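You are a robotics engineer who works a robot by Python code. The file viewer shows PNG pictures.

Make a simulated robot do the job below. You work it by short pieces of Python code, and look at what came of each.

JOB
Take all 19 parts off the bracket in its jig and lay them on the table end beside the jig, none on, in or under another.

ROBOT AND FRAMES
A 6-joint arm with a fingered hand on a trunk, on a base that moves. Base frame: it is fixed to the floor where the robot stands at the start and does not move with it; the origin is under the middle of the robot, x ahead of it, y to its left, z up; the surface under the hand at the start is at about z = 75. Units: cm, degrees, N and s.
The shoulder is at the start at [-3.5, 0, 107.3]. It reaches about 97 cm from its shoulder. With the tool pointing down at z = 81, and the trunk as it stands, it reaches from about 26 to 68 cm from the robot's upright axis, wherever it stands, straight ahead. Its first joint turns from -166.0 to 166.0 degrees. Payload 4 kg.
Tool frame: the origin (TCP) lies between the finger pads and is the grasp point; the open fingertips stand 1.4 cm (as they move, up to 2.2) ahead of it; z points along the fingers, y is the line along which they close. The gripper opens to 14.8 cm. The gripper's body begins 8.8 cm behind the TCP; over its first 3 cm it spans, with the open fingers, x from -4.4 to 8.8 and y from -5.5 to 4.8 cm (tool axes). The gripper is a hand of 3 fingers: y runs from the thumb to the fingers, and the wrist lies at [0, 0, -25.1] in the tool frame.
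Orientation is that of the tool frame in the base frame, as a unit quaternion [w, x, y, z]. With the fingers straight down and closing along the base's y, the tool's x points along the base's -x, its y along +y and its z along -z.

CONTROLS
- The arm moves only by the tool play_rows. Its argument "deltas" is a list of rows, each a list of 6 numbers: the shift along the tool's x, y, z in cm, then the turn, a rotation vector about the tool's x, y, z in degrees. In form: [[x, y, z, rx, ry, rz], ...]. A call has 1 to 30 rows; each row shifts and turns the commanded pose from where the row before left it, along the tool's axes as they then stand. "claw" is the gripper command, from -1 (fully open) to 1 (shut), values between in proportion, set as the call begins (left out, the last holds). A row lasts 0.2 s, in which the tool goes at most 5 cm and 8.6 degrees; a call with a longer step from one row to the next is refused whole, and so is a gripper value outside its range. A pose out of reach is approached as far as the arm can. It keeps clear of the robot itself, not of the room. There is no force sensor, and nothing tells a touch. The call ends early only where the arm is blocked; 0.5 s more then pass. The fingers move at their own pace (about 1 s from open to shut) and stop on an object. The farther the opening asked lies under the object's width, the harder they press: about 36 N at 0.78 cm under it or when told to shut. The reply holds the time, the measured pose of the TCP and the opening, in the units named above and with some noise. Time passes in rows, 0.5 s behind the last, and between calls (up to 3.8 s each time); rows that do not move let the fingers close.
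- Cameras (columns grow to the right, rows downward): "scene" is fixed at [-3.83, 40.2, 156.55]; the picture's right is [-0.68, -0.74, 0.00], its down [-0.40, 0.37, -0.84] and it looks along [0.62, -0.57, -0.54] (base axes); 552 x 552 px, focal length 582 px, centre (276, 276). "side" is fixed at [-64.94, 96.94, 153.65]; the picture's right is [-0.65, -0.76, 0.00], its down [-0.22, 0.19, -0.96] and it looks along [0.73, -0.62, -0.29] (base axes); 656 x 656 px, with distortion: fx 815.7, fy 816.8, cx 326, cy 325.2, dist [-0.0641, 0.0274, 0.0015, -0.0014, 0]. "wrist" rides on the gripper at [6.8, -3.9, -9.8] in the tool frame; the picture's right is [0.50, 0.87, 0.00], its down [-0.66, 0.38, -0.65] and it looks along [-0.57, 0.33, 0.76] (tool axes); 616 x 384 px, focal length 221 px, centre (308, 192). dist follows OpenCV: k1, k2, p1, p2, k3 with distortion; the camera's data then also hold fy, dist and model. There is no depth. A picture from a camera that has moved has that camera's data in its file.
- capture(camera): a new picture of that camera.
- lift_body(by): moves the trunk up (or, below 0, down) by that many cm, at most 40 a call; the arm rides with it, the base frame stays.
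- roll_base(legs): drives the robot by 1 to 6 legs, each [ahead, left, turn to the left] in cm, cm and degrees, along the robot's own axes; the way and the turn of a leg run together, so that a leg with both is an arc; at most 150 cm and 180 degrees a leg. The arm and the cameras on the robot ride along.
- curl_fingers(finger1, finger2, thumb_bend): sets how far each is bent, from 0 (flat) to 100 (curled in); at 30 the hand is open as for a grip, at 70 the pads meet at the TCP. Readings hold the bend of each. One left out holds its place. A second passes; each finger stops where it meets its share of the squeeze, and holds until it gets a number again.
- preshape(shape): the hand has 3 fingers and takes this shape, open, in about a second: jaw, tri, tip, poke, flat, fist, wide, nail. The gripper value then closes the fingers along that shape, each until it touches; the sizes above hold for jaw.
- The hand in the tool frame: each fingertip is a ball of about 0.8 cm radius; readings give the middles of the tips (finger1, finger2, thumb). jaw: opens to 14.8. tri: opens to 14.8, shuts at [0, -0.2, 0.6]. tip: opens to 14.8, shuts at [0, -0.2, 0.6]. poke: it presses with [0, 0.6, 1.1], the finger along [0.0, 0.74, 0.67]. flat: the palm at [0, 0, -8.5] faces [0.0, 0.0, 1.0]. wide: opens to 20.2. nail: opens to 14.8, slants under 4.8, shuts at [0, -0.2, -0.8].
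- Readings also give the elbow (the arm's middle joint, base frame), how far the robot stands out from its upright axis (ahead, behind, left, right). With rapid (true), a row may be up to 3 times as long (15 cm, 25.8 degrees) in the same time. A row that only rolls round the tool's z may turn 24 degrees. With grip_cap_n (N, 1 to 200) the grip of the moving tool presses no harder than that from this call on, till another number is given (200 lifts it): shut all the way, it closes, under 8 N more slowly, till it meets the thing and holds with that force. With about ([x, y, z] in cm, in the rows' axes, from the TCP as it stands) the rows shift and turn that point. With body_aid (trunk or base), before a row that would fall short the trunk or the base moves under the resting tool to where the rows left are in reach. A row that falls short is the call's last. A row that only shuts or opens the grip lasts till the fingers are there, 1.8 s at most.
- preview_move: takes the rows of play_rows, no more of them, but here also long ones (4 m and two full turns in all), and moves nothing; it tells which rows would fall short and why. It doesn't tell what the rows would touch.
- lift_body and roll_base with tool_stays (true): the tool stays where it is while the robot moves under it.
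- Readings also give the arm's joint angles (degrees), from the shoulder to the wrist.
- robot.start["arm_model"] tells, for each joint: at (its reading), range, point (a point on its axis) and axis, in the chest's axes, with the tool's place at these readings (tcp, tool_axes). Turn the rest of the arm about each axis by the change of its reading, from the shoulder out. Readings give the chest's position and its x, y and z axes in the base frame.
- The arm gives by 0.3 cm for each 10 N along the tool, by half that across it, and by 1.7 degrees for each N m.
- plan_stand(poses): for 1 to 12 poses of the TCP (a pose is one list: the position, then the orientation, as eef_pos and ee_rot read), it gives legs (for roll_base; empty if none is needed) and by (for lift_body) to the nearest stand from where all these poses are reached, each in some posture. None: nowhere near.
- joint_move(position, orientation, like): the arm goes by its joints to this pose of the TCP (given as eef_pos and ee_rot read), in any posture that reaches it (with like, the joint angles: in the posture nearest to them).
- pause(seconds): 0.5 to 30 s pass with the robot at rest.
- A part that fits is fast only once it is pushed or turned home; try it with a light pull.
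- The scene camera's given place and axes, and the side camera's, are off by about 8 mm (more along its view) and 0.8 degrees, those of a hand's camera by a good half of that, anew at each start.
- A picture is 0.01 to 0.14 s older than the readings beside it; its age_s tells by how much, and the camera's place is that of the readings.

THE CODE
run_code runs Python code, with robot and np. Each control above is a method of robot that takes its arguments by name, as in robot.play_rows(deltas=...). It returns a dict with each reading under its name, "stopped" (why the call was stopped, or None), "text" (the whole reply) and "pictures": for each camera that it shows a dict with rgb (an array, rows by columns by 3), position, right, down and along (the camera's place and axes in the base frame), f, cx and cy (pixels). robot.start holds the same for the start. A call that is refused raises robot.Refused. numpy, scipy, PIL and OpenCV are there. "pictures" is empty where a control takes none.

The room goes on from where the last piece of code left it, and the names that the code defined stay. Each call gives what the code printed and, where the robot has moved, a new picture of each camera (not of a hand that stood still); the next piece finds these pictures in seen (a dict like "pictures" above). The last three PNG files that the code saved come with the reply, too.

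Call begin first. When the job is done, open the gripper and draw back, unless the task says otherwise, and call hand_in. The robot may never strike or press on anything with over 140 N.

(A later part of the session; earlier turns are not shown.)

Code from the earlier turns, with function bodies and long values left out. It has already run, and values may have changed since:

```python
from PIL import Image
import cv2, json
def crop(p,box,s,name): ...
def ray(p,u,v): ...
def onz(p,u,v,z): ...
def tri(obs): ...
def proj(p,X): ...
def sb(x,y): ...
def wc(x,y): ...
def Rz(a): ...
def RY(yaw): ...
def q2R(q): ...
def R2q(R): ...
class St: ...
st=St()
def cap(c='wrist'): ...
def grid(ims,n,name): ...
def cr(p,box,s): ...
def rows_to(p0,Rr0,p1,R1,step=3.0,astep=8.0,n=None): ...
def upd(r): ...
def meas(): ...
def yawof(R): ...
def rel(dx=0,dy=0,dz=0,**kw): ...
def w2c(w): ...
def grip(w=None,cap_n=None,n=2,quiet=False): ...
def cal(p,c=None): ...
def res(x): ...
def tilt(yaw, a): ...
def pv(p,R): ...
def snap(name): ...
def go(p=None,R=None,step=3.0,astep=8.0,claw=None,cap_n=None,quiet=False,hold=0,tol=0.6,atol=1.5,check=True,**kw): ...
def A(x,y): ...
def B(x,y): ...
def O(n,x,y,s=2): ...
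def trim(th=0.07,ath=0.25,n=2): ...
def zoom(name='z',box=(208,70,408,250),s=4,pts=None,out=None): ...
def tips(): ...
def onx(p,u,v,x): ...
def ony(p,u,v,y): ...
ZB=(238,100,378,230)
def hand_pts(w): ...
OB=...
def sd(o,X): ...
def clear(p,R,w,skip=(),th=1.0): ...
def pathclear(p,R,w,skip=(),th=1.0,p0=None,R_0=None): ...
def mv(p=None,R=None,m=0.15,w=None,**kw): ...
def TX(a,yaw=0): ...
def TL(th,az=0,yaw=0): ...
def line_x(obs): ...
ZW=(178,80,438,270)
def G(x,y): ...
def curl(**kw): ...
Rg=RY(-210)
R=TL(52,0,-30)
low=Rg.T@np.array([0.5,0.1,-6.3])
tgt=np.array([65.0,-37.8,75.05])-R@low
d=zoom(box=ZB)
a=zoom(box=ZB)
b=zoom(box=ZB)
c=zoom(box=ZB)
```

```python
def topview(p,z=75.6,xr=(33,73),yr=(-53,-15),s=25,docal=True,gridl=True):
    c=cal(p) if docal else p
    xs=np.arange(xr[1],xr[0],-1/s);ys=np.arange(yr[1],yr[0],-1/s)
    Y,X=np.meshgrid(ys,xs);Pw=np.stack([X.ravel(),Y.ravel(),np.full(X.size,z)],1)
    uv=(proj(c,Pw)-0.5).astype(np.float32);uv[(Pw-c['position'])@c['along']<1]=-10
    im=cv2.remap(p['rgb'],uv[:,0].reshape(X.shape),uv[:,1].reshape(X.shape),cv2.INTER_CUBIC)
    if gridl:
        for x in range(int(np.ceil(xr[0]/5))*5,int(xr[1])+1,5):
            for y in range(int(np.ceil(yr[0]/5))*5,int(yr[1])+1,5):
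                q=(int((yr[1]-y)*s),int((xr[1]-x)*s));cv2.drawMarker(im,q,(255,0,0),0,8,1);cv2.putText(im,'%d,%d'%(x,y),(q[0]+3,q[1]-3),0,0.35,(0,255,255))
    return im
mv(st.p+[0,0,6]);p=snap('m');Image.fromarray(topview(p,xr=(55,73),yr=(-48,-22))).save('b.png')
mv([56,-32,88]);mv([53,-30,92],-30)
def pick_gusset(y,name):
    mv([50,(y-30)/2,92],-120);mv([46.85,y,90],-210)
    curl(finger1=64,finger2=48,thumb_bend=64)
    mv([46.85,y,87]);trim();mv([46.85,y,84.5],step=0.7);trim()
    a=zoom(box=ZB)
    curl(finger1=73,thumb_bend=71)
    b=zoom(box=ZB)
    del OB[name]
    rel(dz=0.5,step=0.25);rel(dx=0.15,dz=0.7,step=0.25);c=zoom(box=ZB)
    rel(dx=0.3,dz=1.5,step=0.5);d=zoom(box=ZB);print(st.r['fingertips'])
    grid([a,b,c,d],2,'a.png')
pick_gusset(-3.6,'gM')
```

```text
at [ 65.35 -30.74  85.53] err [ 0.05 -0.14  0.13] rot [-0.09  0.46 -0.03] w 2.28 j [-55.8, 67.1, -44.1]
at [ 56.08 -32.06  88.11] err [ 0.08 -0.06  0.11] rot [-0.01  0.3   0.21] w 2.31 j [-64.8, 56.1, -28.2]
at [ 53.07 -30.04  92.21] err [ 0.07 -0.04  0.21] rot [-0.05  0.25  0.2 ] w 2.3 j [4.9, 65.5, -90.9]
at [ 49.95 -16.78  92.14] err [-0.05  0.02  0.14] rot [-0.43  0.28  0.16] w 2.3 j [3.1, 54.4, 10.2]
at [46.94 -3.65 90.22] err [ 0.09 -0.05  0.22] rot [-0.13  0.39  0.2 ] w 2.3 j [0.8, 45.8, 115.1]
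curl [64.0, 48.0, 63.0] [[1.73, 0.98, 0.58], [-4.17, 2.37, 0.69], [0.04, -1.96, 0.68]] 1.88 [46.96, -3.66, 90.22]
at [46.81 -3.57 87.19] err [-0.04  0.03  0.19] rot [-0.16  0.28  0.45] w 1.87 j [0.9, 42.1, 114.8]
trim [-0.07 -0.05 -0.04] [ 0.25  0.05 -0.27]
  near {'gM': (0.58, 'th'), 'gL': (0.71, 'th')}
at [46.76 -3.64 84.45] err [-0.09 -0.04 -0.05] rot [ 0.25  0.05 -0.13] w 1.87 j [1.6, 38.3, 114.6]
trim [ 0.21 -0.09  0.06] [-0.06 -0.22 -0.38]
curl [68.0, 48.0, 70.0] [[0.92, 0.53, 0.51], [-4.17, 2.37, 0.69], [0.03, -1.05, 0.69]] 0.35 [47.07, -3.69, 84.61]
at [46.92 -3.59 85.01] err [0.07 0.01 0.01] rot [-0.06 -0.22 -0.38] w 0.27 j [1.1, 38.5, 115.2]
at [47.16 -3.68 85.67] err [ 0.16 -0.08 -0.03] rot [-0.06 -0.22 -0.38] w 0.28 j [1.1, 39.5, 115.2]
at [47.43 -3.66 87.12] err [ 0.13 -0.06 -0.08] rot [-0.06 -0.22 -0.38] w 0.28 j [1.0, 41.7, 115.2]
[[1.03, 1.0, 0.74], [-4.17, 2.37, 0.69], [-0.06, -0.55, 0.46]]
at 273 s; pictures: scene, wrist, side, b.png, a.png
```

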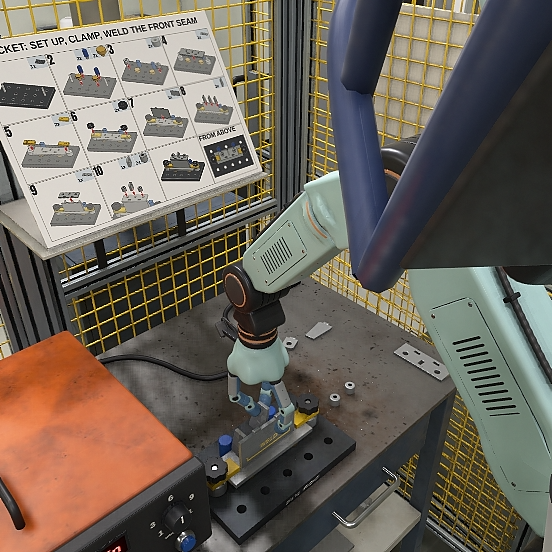

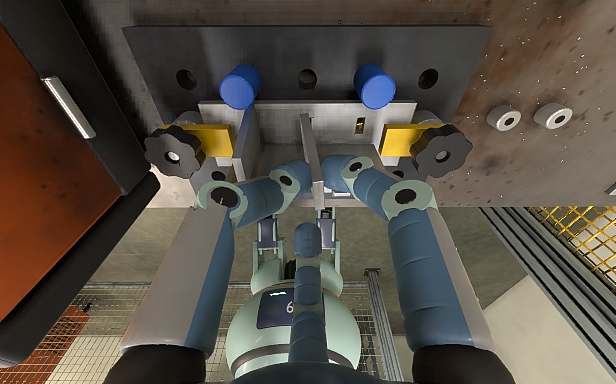

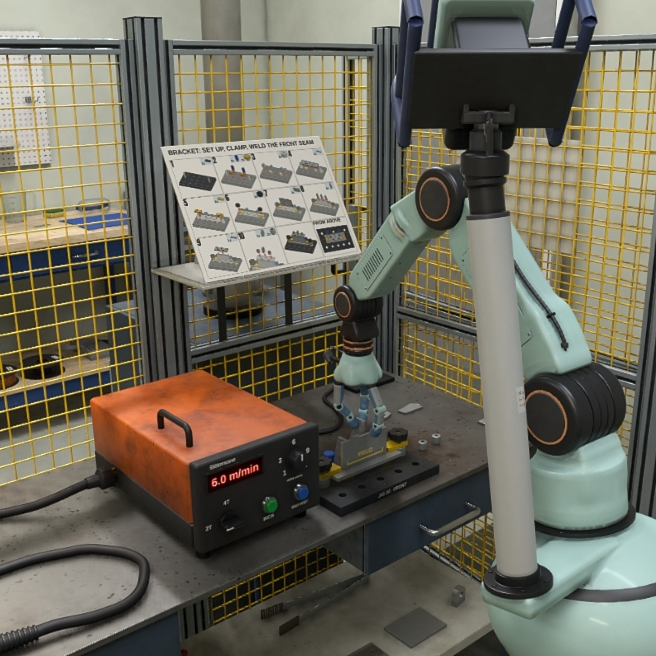

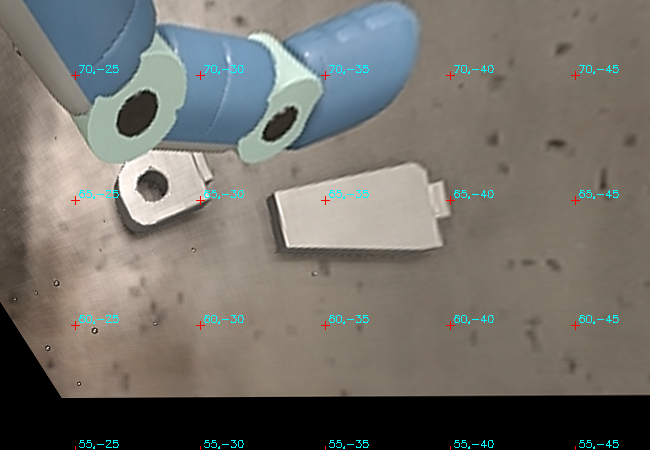

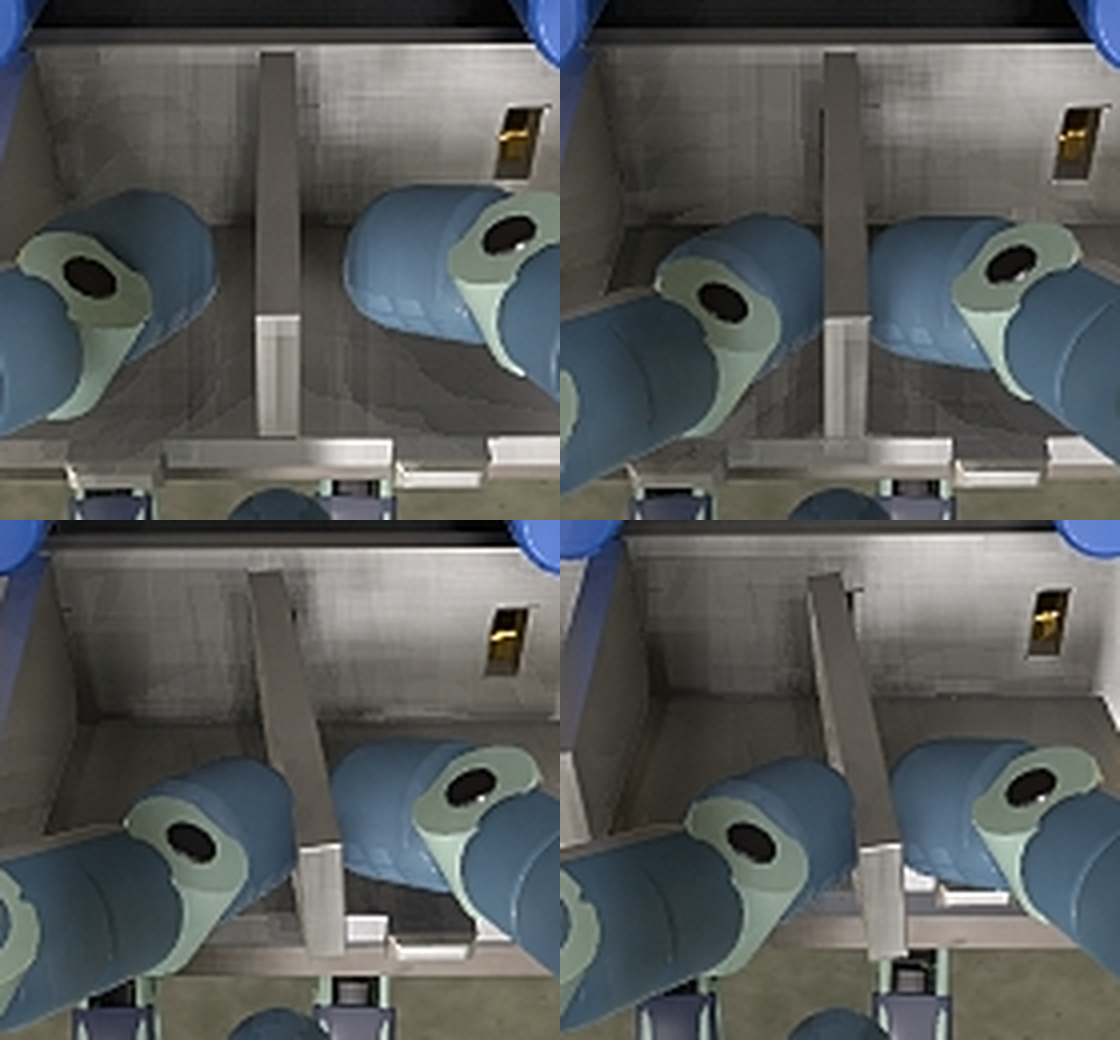

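```python
OB['g1P']=('b',[63.0,-40.1,75],[66.6,-32.9,75.65])
def lay_gusset(x,y):
    rel(dx=0.3,dz=7,step=1.2)
    mv([50,-20,94],-130,astep=7);mv([52,-32,92],-30,astep=7)
    R=TL(52,0,-30)
    mv([54,min(y,-34),87.5],R,astep=5)
    mv([x,y-0.2,82]);trim();a=zoom(box=ZB)
    print(st.r['fingertips'])
    mv([x,y-0.2,79.4],step=0.8);mv([x,y,78.55],step=0.3);b=zoom(box=ZB)
    curl(thumb_bend=64);c=zoom(box=ZB)
    curl(finger1=65);curl(finger1=61)
    go(st.p+[0,1.0,0.1],step=0.3);go(st.p+[0,1.0,0.8],step=0.5);d=zoom(box=ZB)
    mv(st.p+[0,0,6]);p=snap('m');Image.fromarray(topview(p,xr=(45,70),yr=(-52,-22))).save('b.png')
    grid([a,b,c,d],2,'a.png')
lay_gusset(60.2,-32.2)
```

```text
at [47.66 -3.51 94.09] err [ 0.06  0.09 -0.11] rot [-0.06 -0.22 -0.38] w 0.28 j [0.9, 51.0, 115.4]
at [ 50.17 -19.97  94.03] err [0.17 0.03 0.03] rot [-0.21 -0.1   0.31] w 0.28 j [4.1, 57.3, 16.3]
at [ 52.09 -31.99  92.13] err [0.09 0.01 0.13] rot [ 0.33 -0.09  0.2 ] w 0.28 j [5.8, 65.3, -93.4]
at [ 54.24 -34.05  87.57] err [ 0.24 -0.05  0.07] rot [ 0.11 -0.25  0.23] w 0.28 j [-67.7, 52.7, -25.2]
at [ 60.17 -32.38  81.9 ] err [-0.03  0.02 -0.1 ] rot [ 0.22 -0.33  0.14] w 0.28 j [-62.7, 57.6, -30.8]
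trim [-0.05  0.03 -0.04] [-0.25  0.05  0.14]
[[1.02, 0.97, 0.75], [-4.17, 2.37, 0.69], [-0.07, -0.33, 0.4]]
at [ 60.09 -32.39  79.39] err [-0.11  0.01 -0.01] rot [-0.17  0.16  0.11] w 0.28 j [-63.9, 57.3, -29.1]
at [ 60.17 -32.09  78.61] err [-0.03  0.11  0.06] rot [-0.25  0.05  0.14] w 0.28 j [-64.2, 57.2, -28.4]
curl [65.0, 48.0, 65.0] [[1.22, 1.0, 0.7], [-4.17, 2.37, 0.69], [-0.06, -1.66, 0.52]] 1.44 [60.15, -32.1, 78.61]
curl [65.0, 48.0, 64.0] [[1.33, 1.09, 0.48], [-4.17, 2.37, 0.69], [0.04, -1.75, 0.62]] 1.64 [60.15, -32.1, 78.61]
curl [59.0, 48.0, 64.0] [[2.42, 1.47, 0.64], [-4.17, 2.37, 0.69], [0.04, -1.75, 0.62]] 2.5 [60.15, -32.09, 78.61]
at [ 60.29 -31.14  78.59] err [ 0.09  0.06 -0.06] rot [-0.17  0.16  0.11] w 2.28 j [-64.0, 57.8, -27.9]
at [ 60.15 -30.19  79.45] err [-0.05  0.01  0.  ] rot [-0.25  0.05  0.14] w 2.28 j [-63.7, 58.4, -27.6]
at [ 60.23 -30.11  85.45] err [0.03 0.09 0.  ] rot [-0.09 -0.    0.35] w 2.28 j [-61.9, 59.8, -31.3]
at 295 s; pictures: scene, wrist, side, b.png, a.png
```

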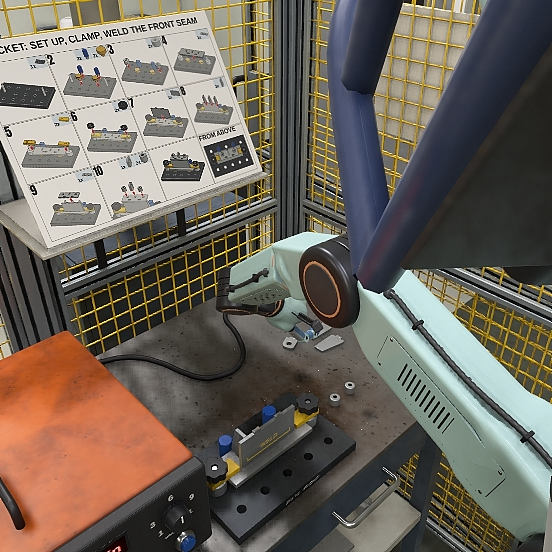

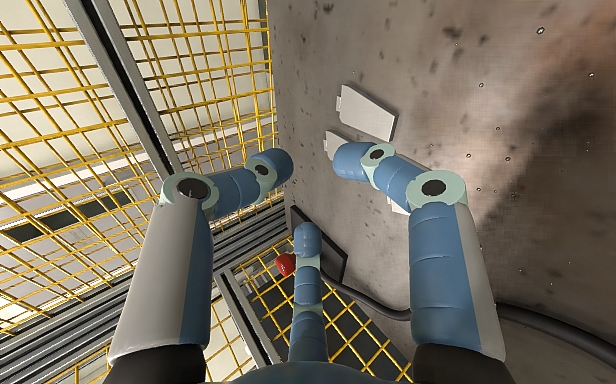

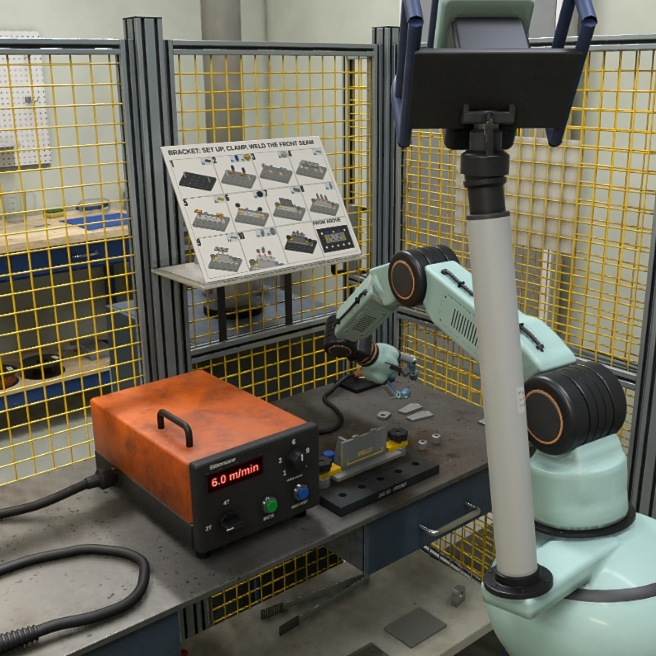

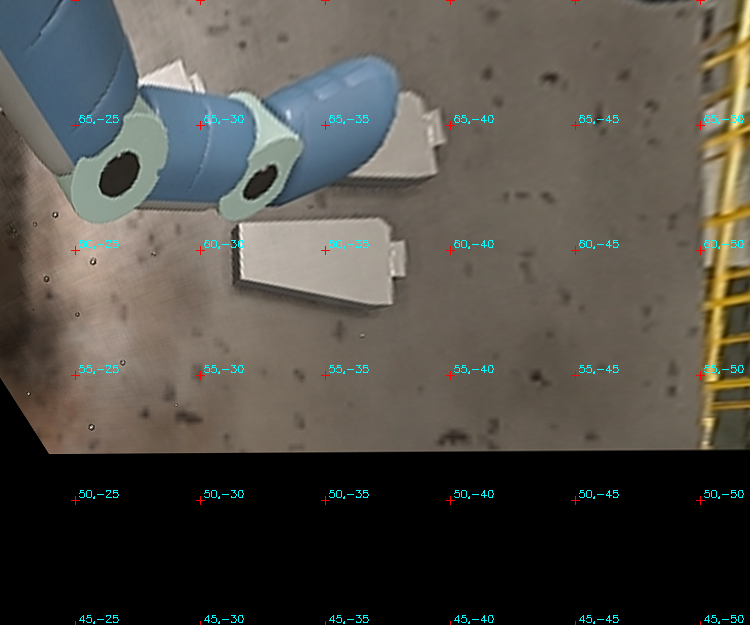

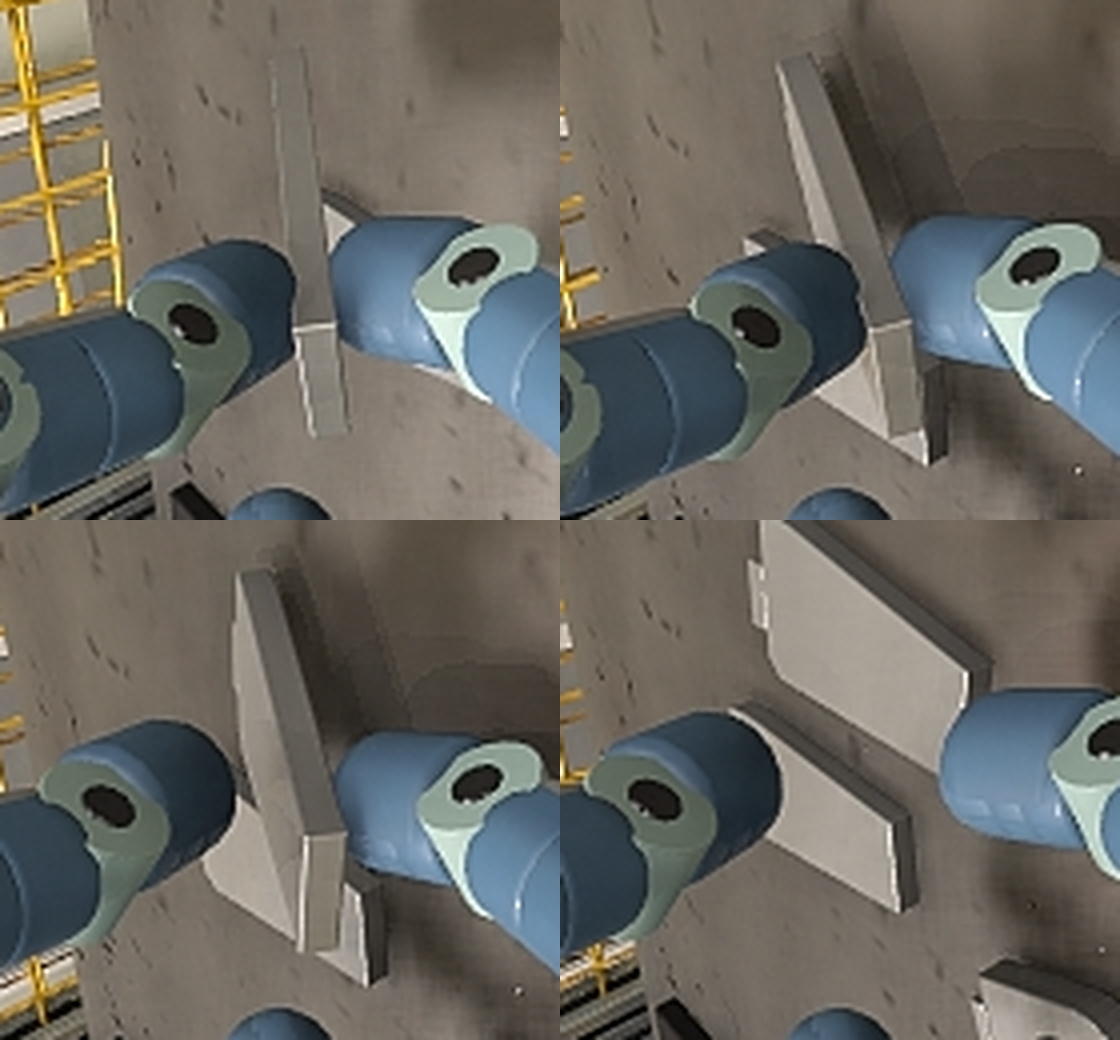

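```python
OB['g2P']=('b',[57.7,-38.3,75],[61.4,-31.4,75.65])
mv([56,-32,88]);mv([53,-30,92],-30)
pick_gusset(0.92,'gL')
```

```text
at [ 56.   -31.93  87.9 ] err [ 0.    0.07 -0.1 ] rot [-0.09 -0.    0.35] w 2.28 j [-65.5, 55.7, -27.0]
at [ 52.99 -29.88  92.  ] err [-0.01  0.12  0.  ] rot [-0.05  0.25  0.2 ] w 2.27 j [5.1, 64.9, -90.9]
at [ 49.96 -14.56  92.  ] err [-0.04 -0.02  0.  ] rot [-0.06  0.1  -0.41] w 2.27 j [3.1, 52.9, 13.0]
at [46.79  0.99 89.88] err [-0.06  0.07 -0.12] rot [-0.08  0.14 -0.38] w 2.27 j [-0.4, 44.9, 121.8]
curl [64.0, 48.0, 64.0] [[1.59, 0.97, 0.62], [-4.17, 2.37, 0.69], [-0.01, -1.92, 0.59]] 1.78 [46.77, 0.99, 89.92]
at [46.86  0.97 86.9 ] err [ 0.01  0.05 -0.1 ] rot [-0.08  0.14 -0.27] w 1.77 j [-0.4, 41.2, 121.6]
trim [ 0.    0.16 -0.1 ] [-0.11  0.03 -0.27]
  near {'gL': (0.49, 'f1')}
at [46.77  0.96 84.52] err [-0.08  0.04  0.02] rot [-0.11  0.03 -0.27] w 1.77 j [-0.4, 38.1, 121.5]
trim [ 0.1  -0.04 -0.04] [ 0.41 -0.23  0.34]
curl [68.0, 48.0, 70.0] [[1.0, 0.73, 0.58], [-4.17, 2.37, 0.69], [-0.1, -0.79, 0.59]] 0.34 [46.96, 0.89, 84.49]
at [46.87  0.94 84.96] err [ 0.02  0.02 -0.04] rot [ 0.41 -0.23  0.34] w 0.29 j [0.3, 38.3, 120.4]
at [46.98  0.97 85.62] err [-0.02  0.05 -0.08] rot [ 0.41 -0.23  0.34] w 0.29 j [0.3, 39.2, 120.3]
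at [47.34  0.91 87.01] err [ 0.04 -0.01 -0.19] rot [ 0.41 -0.23  0.34] w 0.29 j [0.3, 41.3, 120.4]
[[0.99, 0.85, 0.73], [-4.17, 2.37, 0.69], [0.08, -0.63, 0.57]]
at 313 s; pictures: scene, wrist, side, a.png
```

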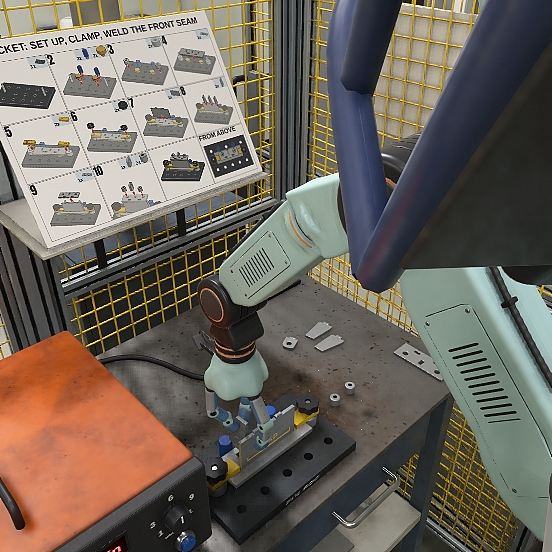

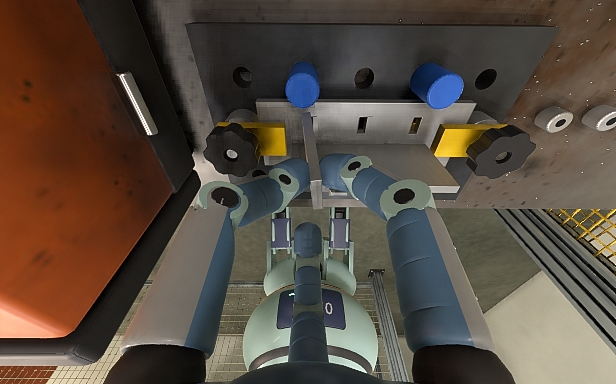

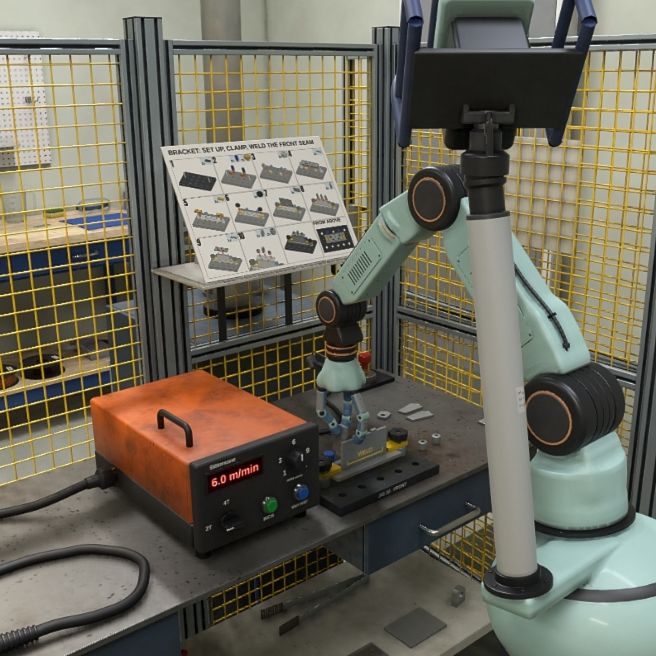

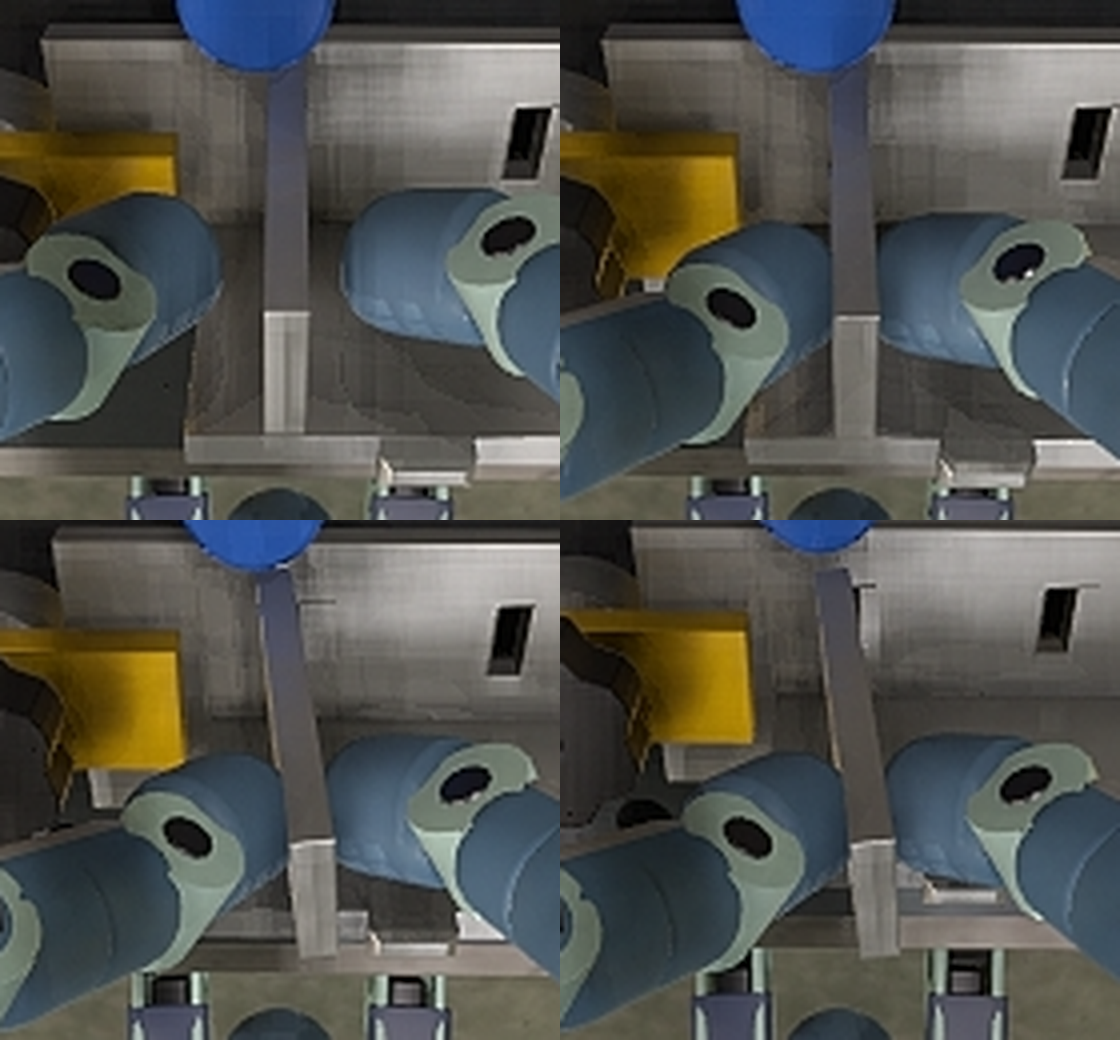

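```python
lay_gusset(52.6,-41.0)
```

```text
at [47.64  0.8  94.13] err [ 0.04 -0.12 -0.07] rot [ 0.41 -0.23  0.34] w 0.29 j [0.3, 50.7, 120.3]
at [ 50.12 -20.2   93.78] err [ 0.12 -0.2  -0.22] rot [ 0.3  -0.11  0.31] w 0.29 j [4.6, 57.5, 15.7]
at [ 52.22 -32.11  91.79] err [ 0.22 -0.11 -0.21] rot [ 0.3 -0.2  0.2] w 0.29 j [5.9, 64.8, -93.5]
at [ 54.31 -41.09  87.4 ] err [ 0.31 -0.09 -0.1 ] rot [ 0.26 -0.07  0.42] w 0.32 j [-67.5, 49.0, -31.4]
at [ 52.91 -41.07  81.91] err [ 0.31  0.13 -0.09] rot [ 0.26 -0.07  0.42] w 0.32 j [-73.0, 46.7, -23.6]
trim [-0.09 -0.03 -0.08] [-0.12  0.17 -0.13]
[[1.1, 0.94, 0.65], [-4.17, 2.37, 0.69], [-0.07, -0.47, 0.48]]
at [ 52.6  -41.14  79.39] err [ 0.    0.06 -0.01] rot [-0.12  0.17 -0.13] w 0.27 j [-74.4, 47.0, -21.1]
at [ 52.48 -40.98  78.54] err [-0.12  0.02 -0.01] rot [-0.12  0.17 -0.13] w 0.27 j [-75.0, 47.0, -20.2]
curl [65.0, 48.0, 65.0] [[1.23, 0.98, 0.75], [-4.17, 2.37, 0.69], [0.04, -1.49, 0.49]] 1.26 [52.49, -40.97, 78.54]
curl [65.0, 48.0, 65.0] [[1.42, 1.21, 0.59], [-4.17, 2.37, 0.69], [0.0, -1.59, 0.5]] 1.65 [52.49, -40.97, 78.54]
curl [58.0, 48.0, 65.0] [[2.56, 1.49, 0.68], [-4.17, 2.37, 0.69], [0.0, -1.59, 0.5]] 2.52 [52.49, -40.97, 78.54]
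at [ 52.49 -39.96  78.65] err [-0.11  0.04  0.  ] rot [-0.12  0.17 -0.13] w 2.29 j [-75.0, 47.4, -19.2]
at [ 52.39 -39.01  79.48] err [-0.21 -0.01  0.03] rot [-0.12  0.17 -0.13] w 2.32 j [-74.6, 48.0, -18.8]
at [ 52.59 -38.78  85.42] err [-0.01  0.22 -0.03] rot [-0.12  0.17 -0.13] w 2.32 j [-71.1, 49.0, -24.4]
at 334 s; pictures: scene, wrist, side, b.png, a.png
```

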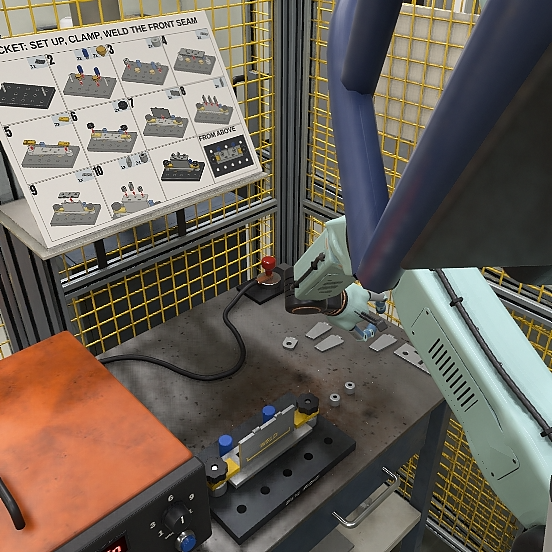

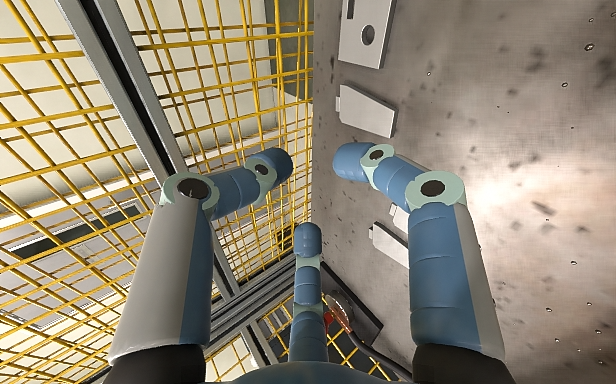

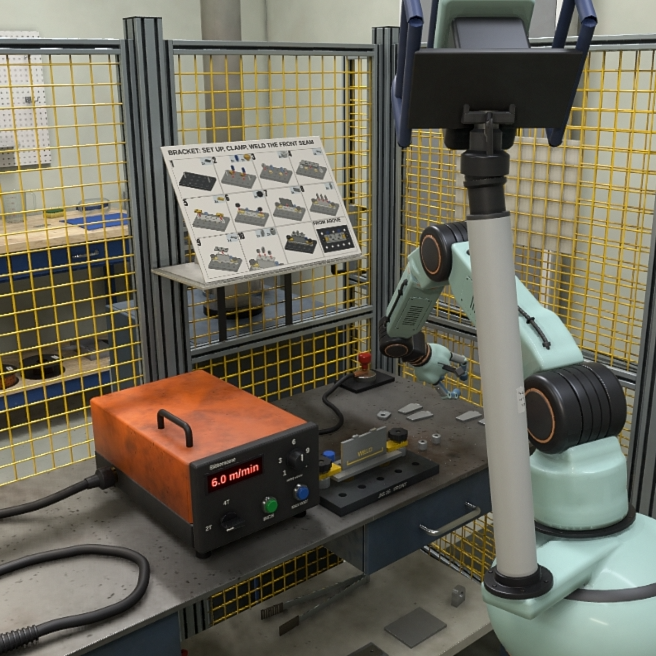

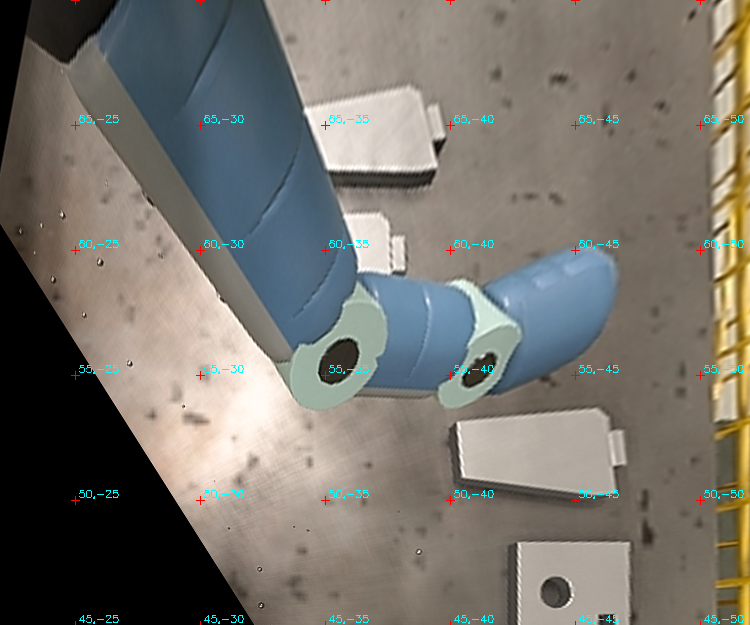

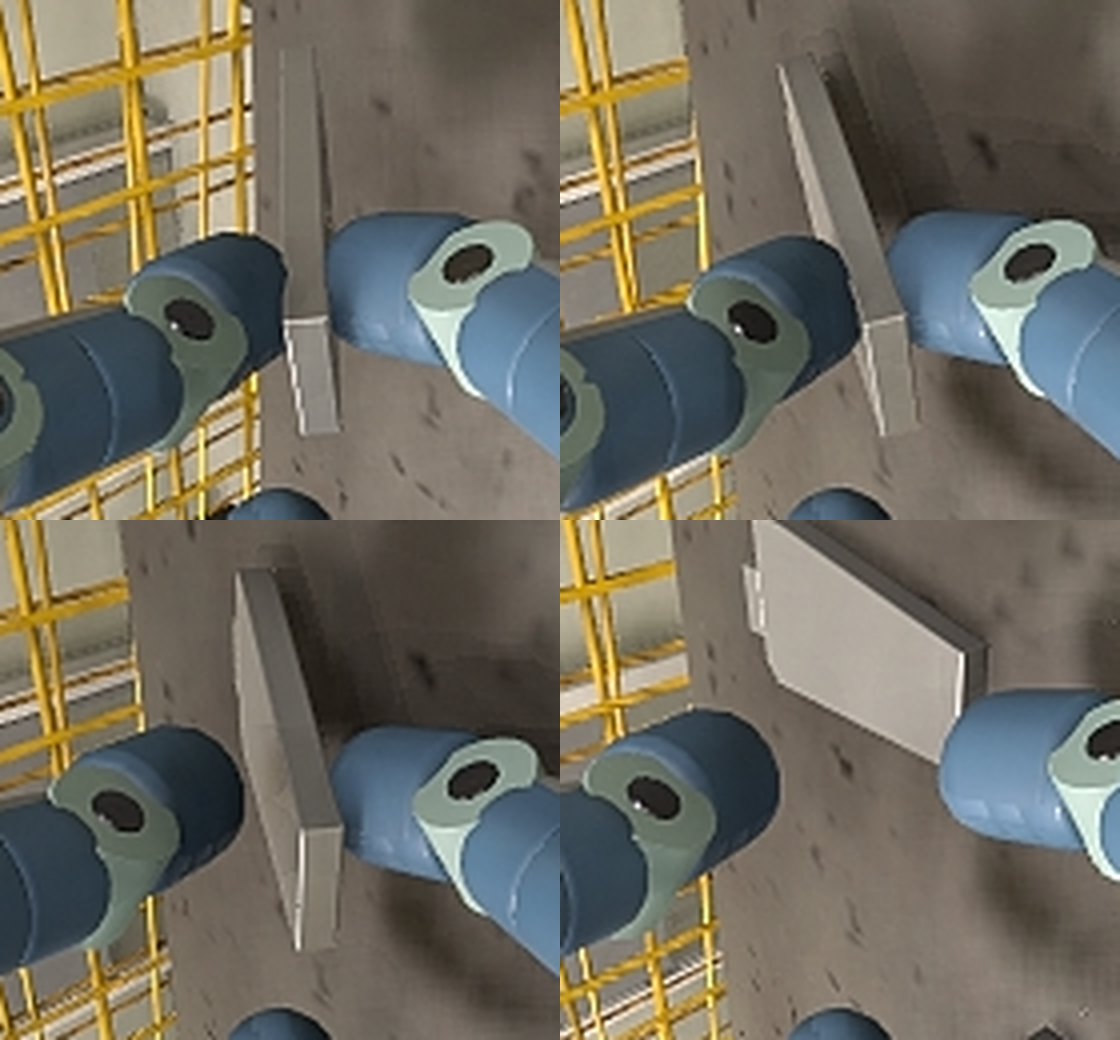

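```python
OB['g3P']=('b',[50.0,-47.1,75],[53.8,-40.1,75.65])
mv([53,-34,88]);mv([52,-30,92],-30)
grip(3.4,n=5)
mv([45.74,-3.62,91],-90);mv([45.74,-3.62,87.5]);trim();mv([45.74,-3.62,84.15],step=0.8);trim()
a=zoom(box=ZW,s=3)
grip(None,cap_n=16,n=6);b=zoom(box=ZW,s=3)
for k in ['web','tabR','tabL']: del OB[k]
rel(dz=0.5,step=0.25);rel(dz=0.7,step=0.25);c=zoom(box=ZW,s=3);print(st.r['fingertips'])
rel(dz=1.5,step=0.5);d=zoom(box=ZW,s=3);print(st.r['fingertips'])
grid([a,b,c,d],2,'a.png')
```

```text
at [ 52.95 -33.85  87.98] err [-0.05  0.15 -0.02] rot [-0.16  0.12  0.02] w 2.32 j [-68.7, 52.7, -23.8]
at [ 51.86 -29.88  92.06] err [-0.14  0.12  0.06] rot [0.   0.   0.09] w 2.31 j [5.2, 63.1, -91.4]
grip 3.43 [[2.25, 1.22, 0.58], [-2.18, 1.32, 0.54], [0.02, -2.47, 0.62]] [51.82, -29.87, 92.05]
at [45.77 -3.59 91.06] err [0.03 0.03 0.06] rot [-0.08  0.08 -0.08] w 3.43 j [0.8, 45.3, -4.7]
  near {'tabR': (0.99, 'f2'), 'tabL': (1.0, 'f1')}
at [45.71 -3.56 87.45] err [-0.03  0.06 -0.05] rot [-0.    0.16 -0.  ] w 3.43 j [1.0, 40.7, -4.9]
trim [-0.07 -0.02 -0.04] [ 0.  0. -0.]
  near {'web': (0.46, 'f2'), 'tabR': (0.46, 'f2'), 'tabL': (0.47, 'f1')}
at [45.75 -3.6  84.22] err [0.01 0.02 0.07] rot [-0.    0.16 -0.  ] w 3.43 j [1.1, 36.7, -5.1]
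trim [ 0.02 -0.05 -0.02] [-0.    0.16 -0.  ]
grip 0.54 [[0.68, 0.52, 0.43], [-0.54, 0.5, 0.57], [-0.01, -1.09, 0.56]] [45.74, -3.67, 84.08]
at [45.72 -3.49 84.48] err [-0.02  0.13 -0.17] rot [-0.    0.16 -0.  ] w 0.53 j [1.1, 37.0, -5.1]
at [45.67 -3.63 85.23] err [-0.07 -0.01 -0.12] rot [-0.    0.16 -0.  ] w 0.53 j [1.1, 37.9, -5.2]
[[0.68, 0.52, 0.43], [-0.44, 0.53, 0.5], [-0.01, -1.09, 0.56]]
at [45.67 -3.56 86.66] err [-0.07  0.06 -0.19] rot [-0.08  0.08 -0.  ] w 0.53 j [1.0, 39.7, -5.0]
[[0.68, 0.52, 0.43], [-0.44, 0.53, 0.5], [-0.01, -1.09, 0.56]]
at 350 s; pictures: scene, wrist, side, a.png
```

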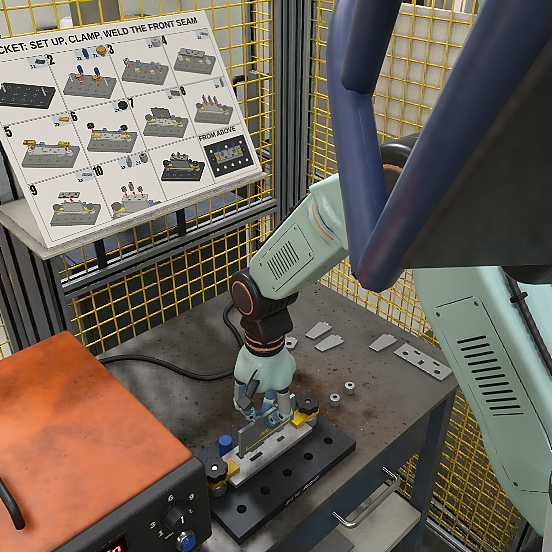

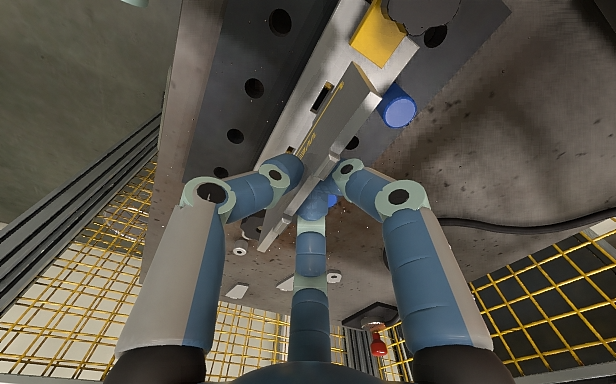

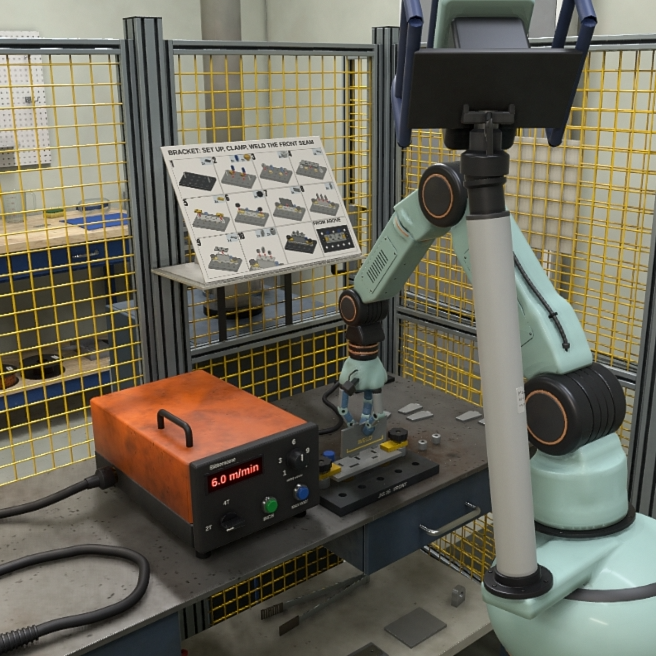

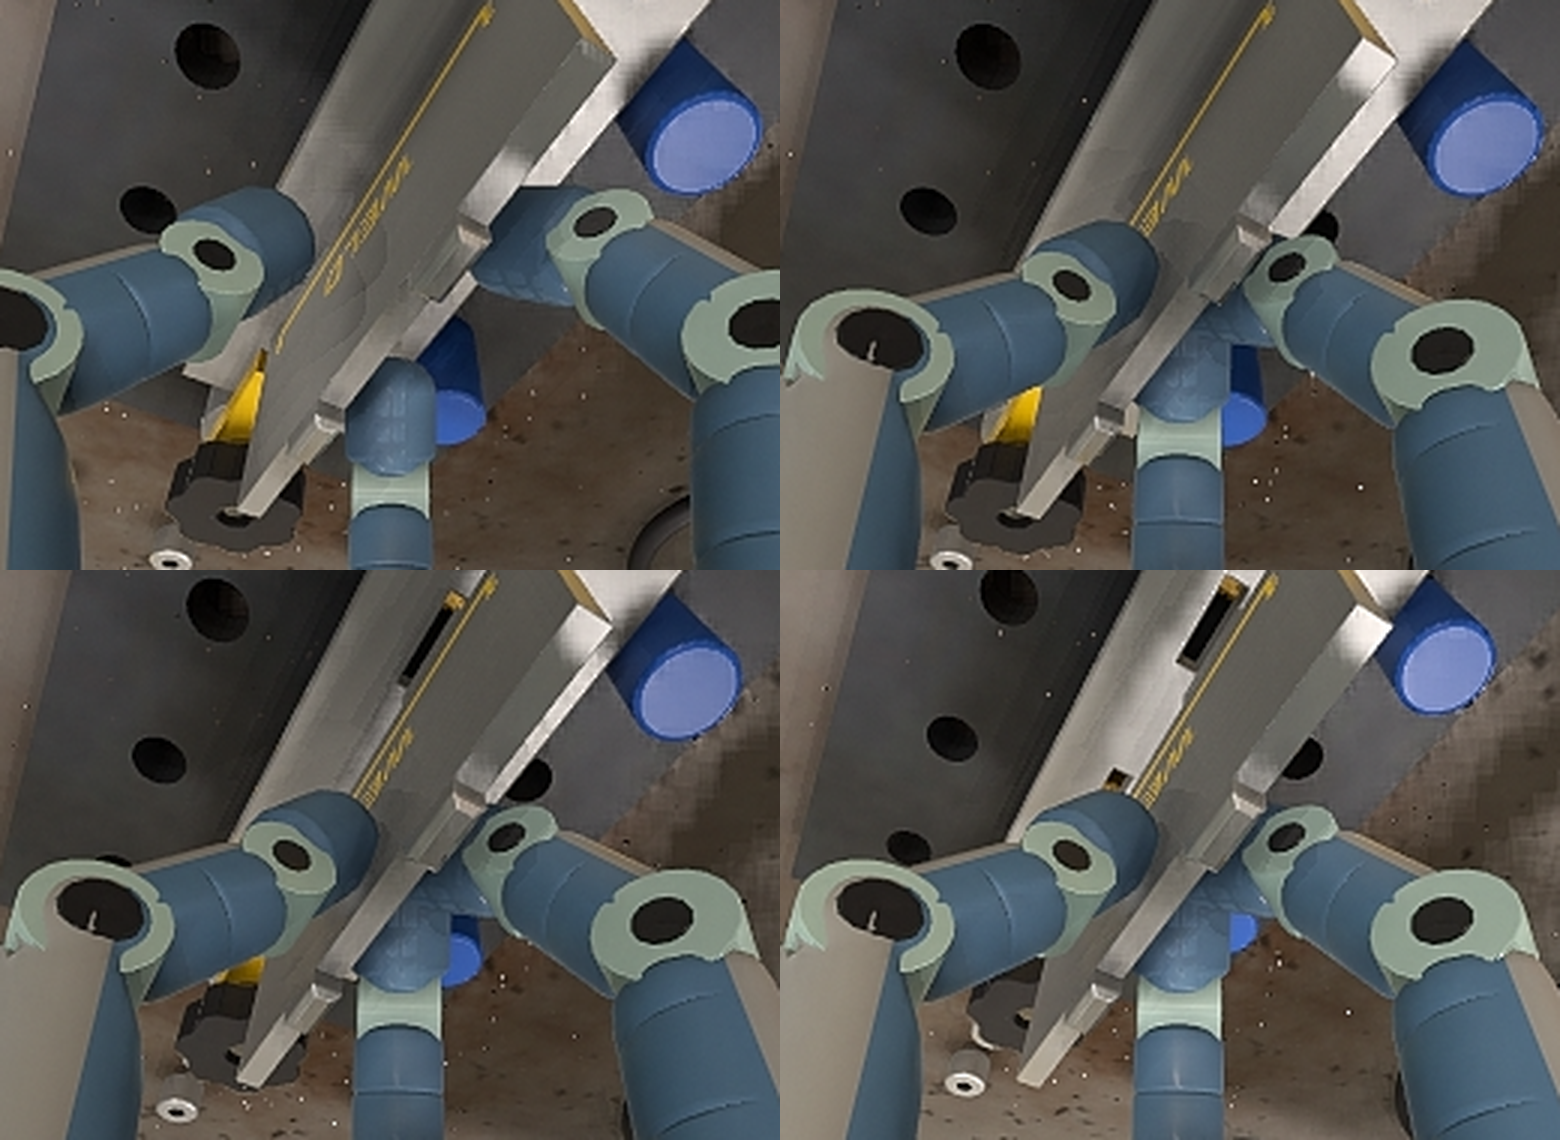

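```python
rel(dz=6,step=1.2)
mv([50,-22,92],-45,step=2.5,astep=6);mv([53,-33,90],0,step=2.5,astep=6)
R=TL(55)
mv([57,-41,86],R,step=2,astep=4)
mv([61.2,-43.2,81.5],step=2);trim();print(st.r['fingertips'])
p=snap('m');c=cal(p);mp,mR=meas()
im=cr(p,(158,20,458,300),4).copy()
for x in (-6,6):
  for z in (-0.95,5.2):
    for y in (-0.6,0):
        u,v=proj(c,mp+mR@[x,y,z])[0];cv2.drawMarker(im,(int((u-158)*4),int((v-20)*4)),(255,0,0),0,10,1)
Image.fromarray(im).save('a.png')
```

```text
at [45.74 -3.6  92.68] err [ 0.    0.02 -0.17] rot [ 0.  0. -0.] w 0.53 j [0.9, 47.6, -5.0]
at [ 49.9  -22.2   92.04] err [-0.1  -0.2   0.04] rot [ 0.06 -0.15 -0.28] w 0.53 j [4.9, 55.4, -70.8]
at [ 52.7  -33.03  90.14] err [-0.3  -0.03  0.14] rot [-0.34 -0.34 -0.34] w 0.53 j [5.5, 64.2, -123.1]
at [ 56.92 -41.24  86.03] err [-0.08 -0.24  0.03] rot [ 0.23 -0.21 -0.15] w 0.53 j [-68.3, 53.1, -61.5]
at [ 61.08 -43.37  81.33] err [-0.12 -0.17 -0.17] rot [ 0.23 -0.16 -0.3 ] w 0.53 j [-62.9, 56.3, -71.0]
trim [-0.08  0.13  0.06] [-0.28 -0.16 -0.3 ]
[[0.61, 0.62, 0.37], [-0.42, 0.57, 0.54], [-0.01, -1.09, 0.56]]
at 361 s; pictures: scene, wrist, side, a.png
```

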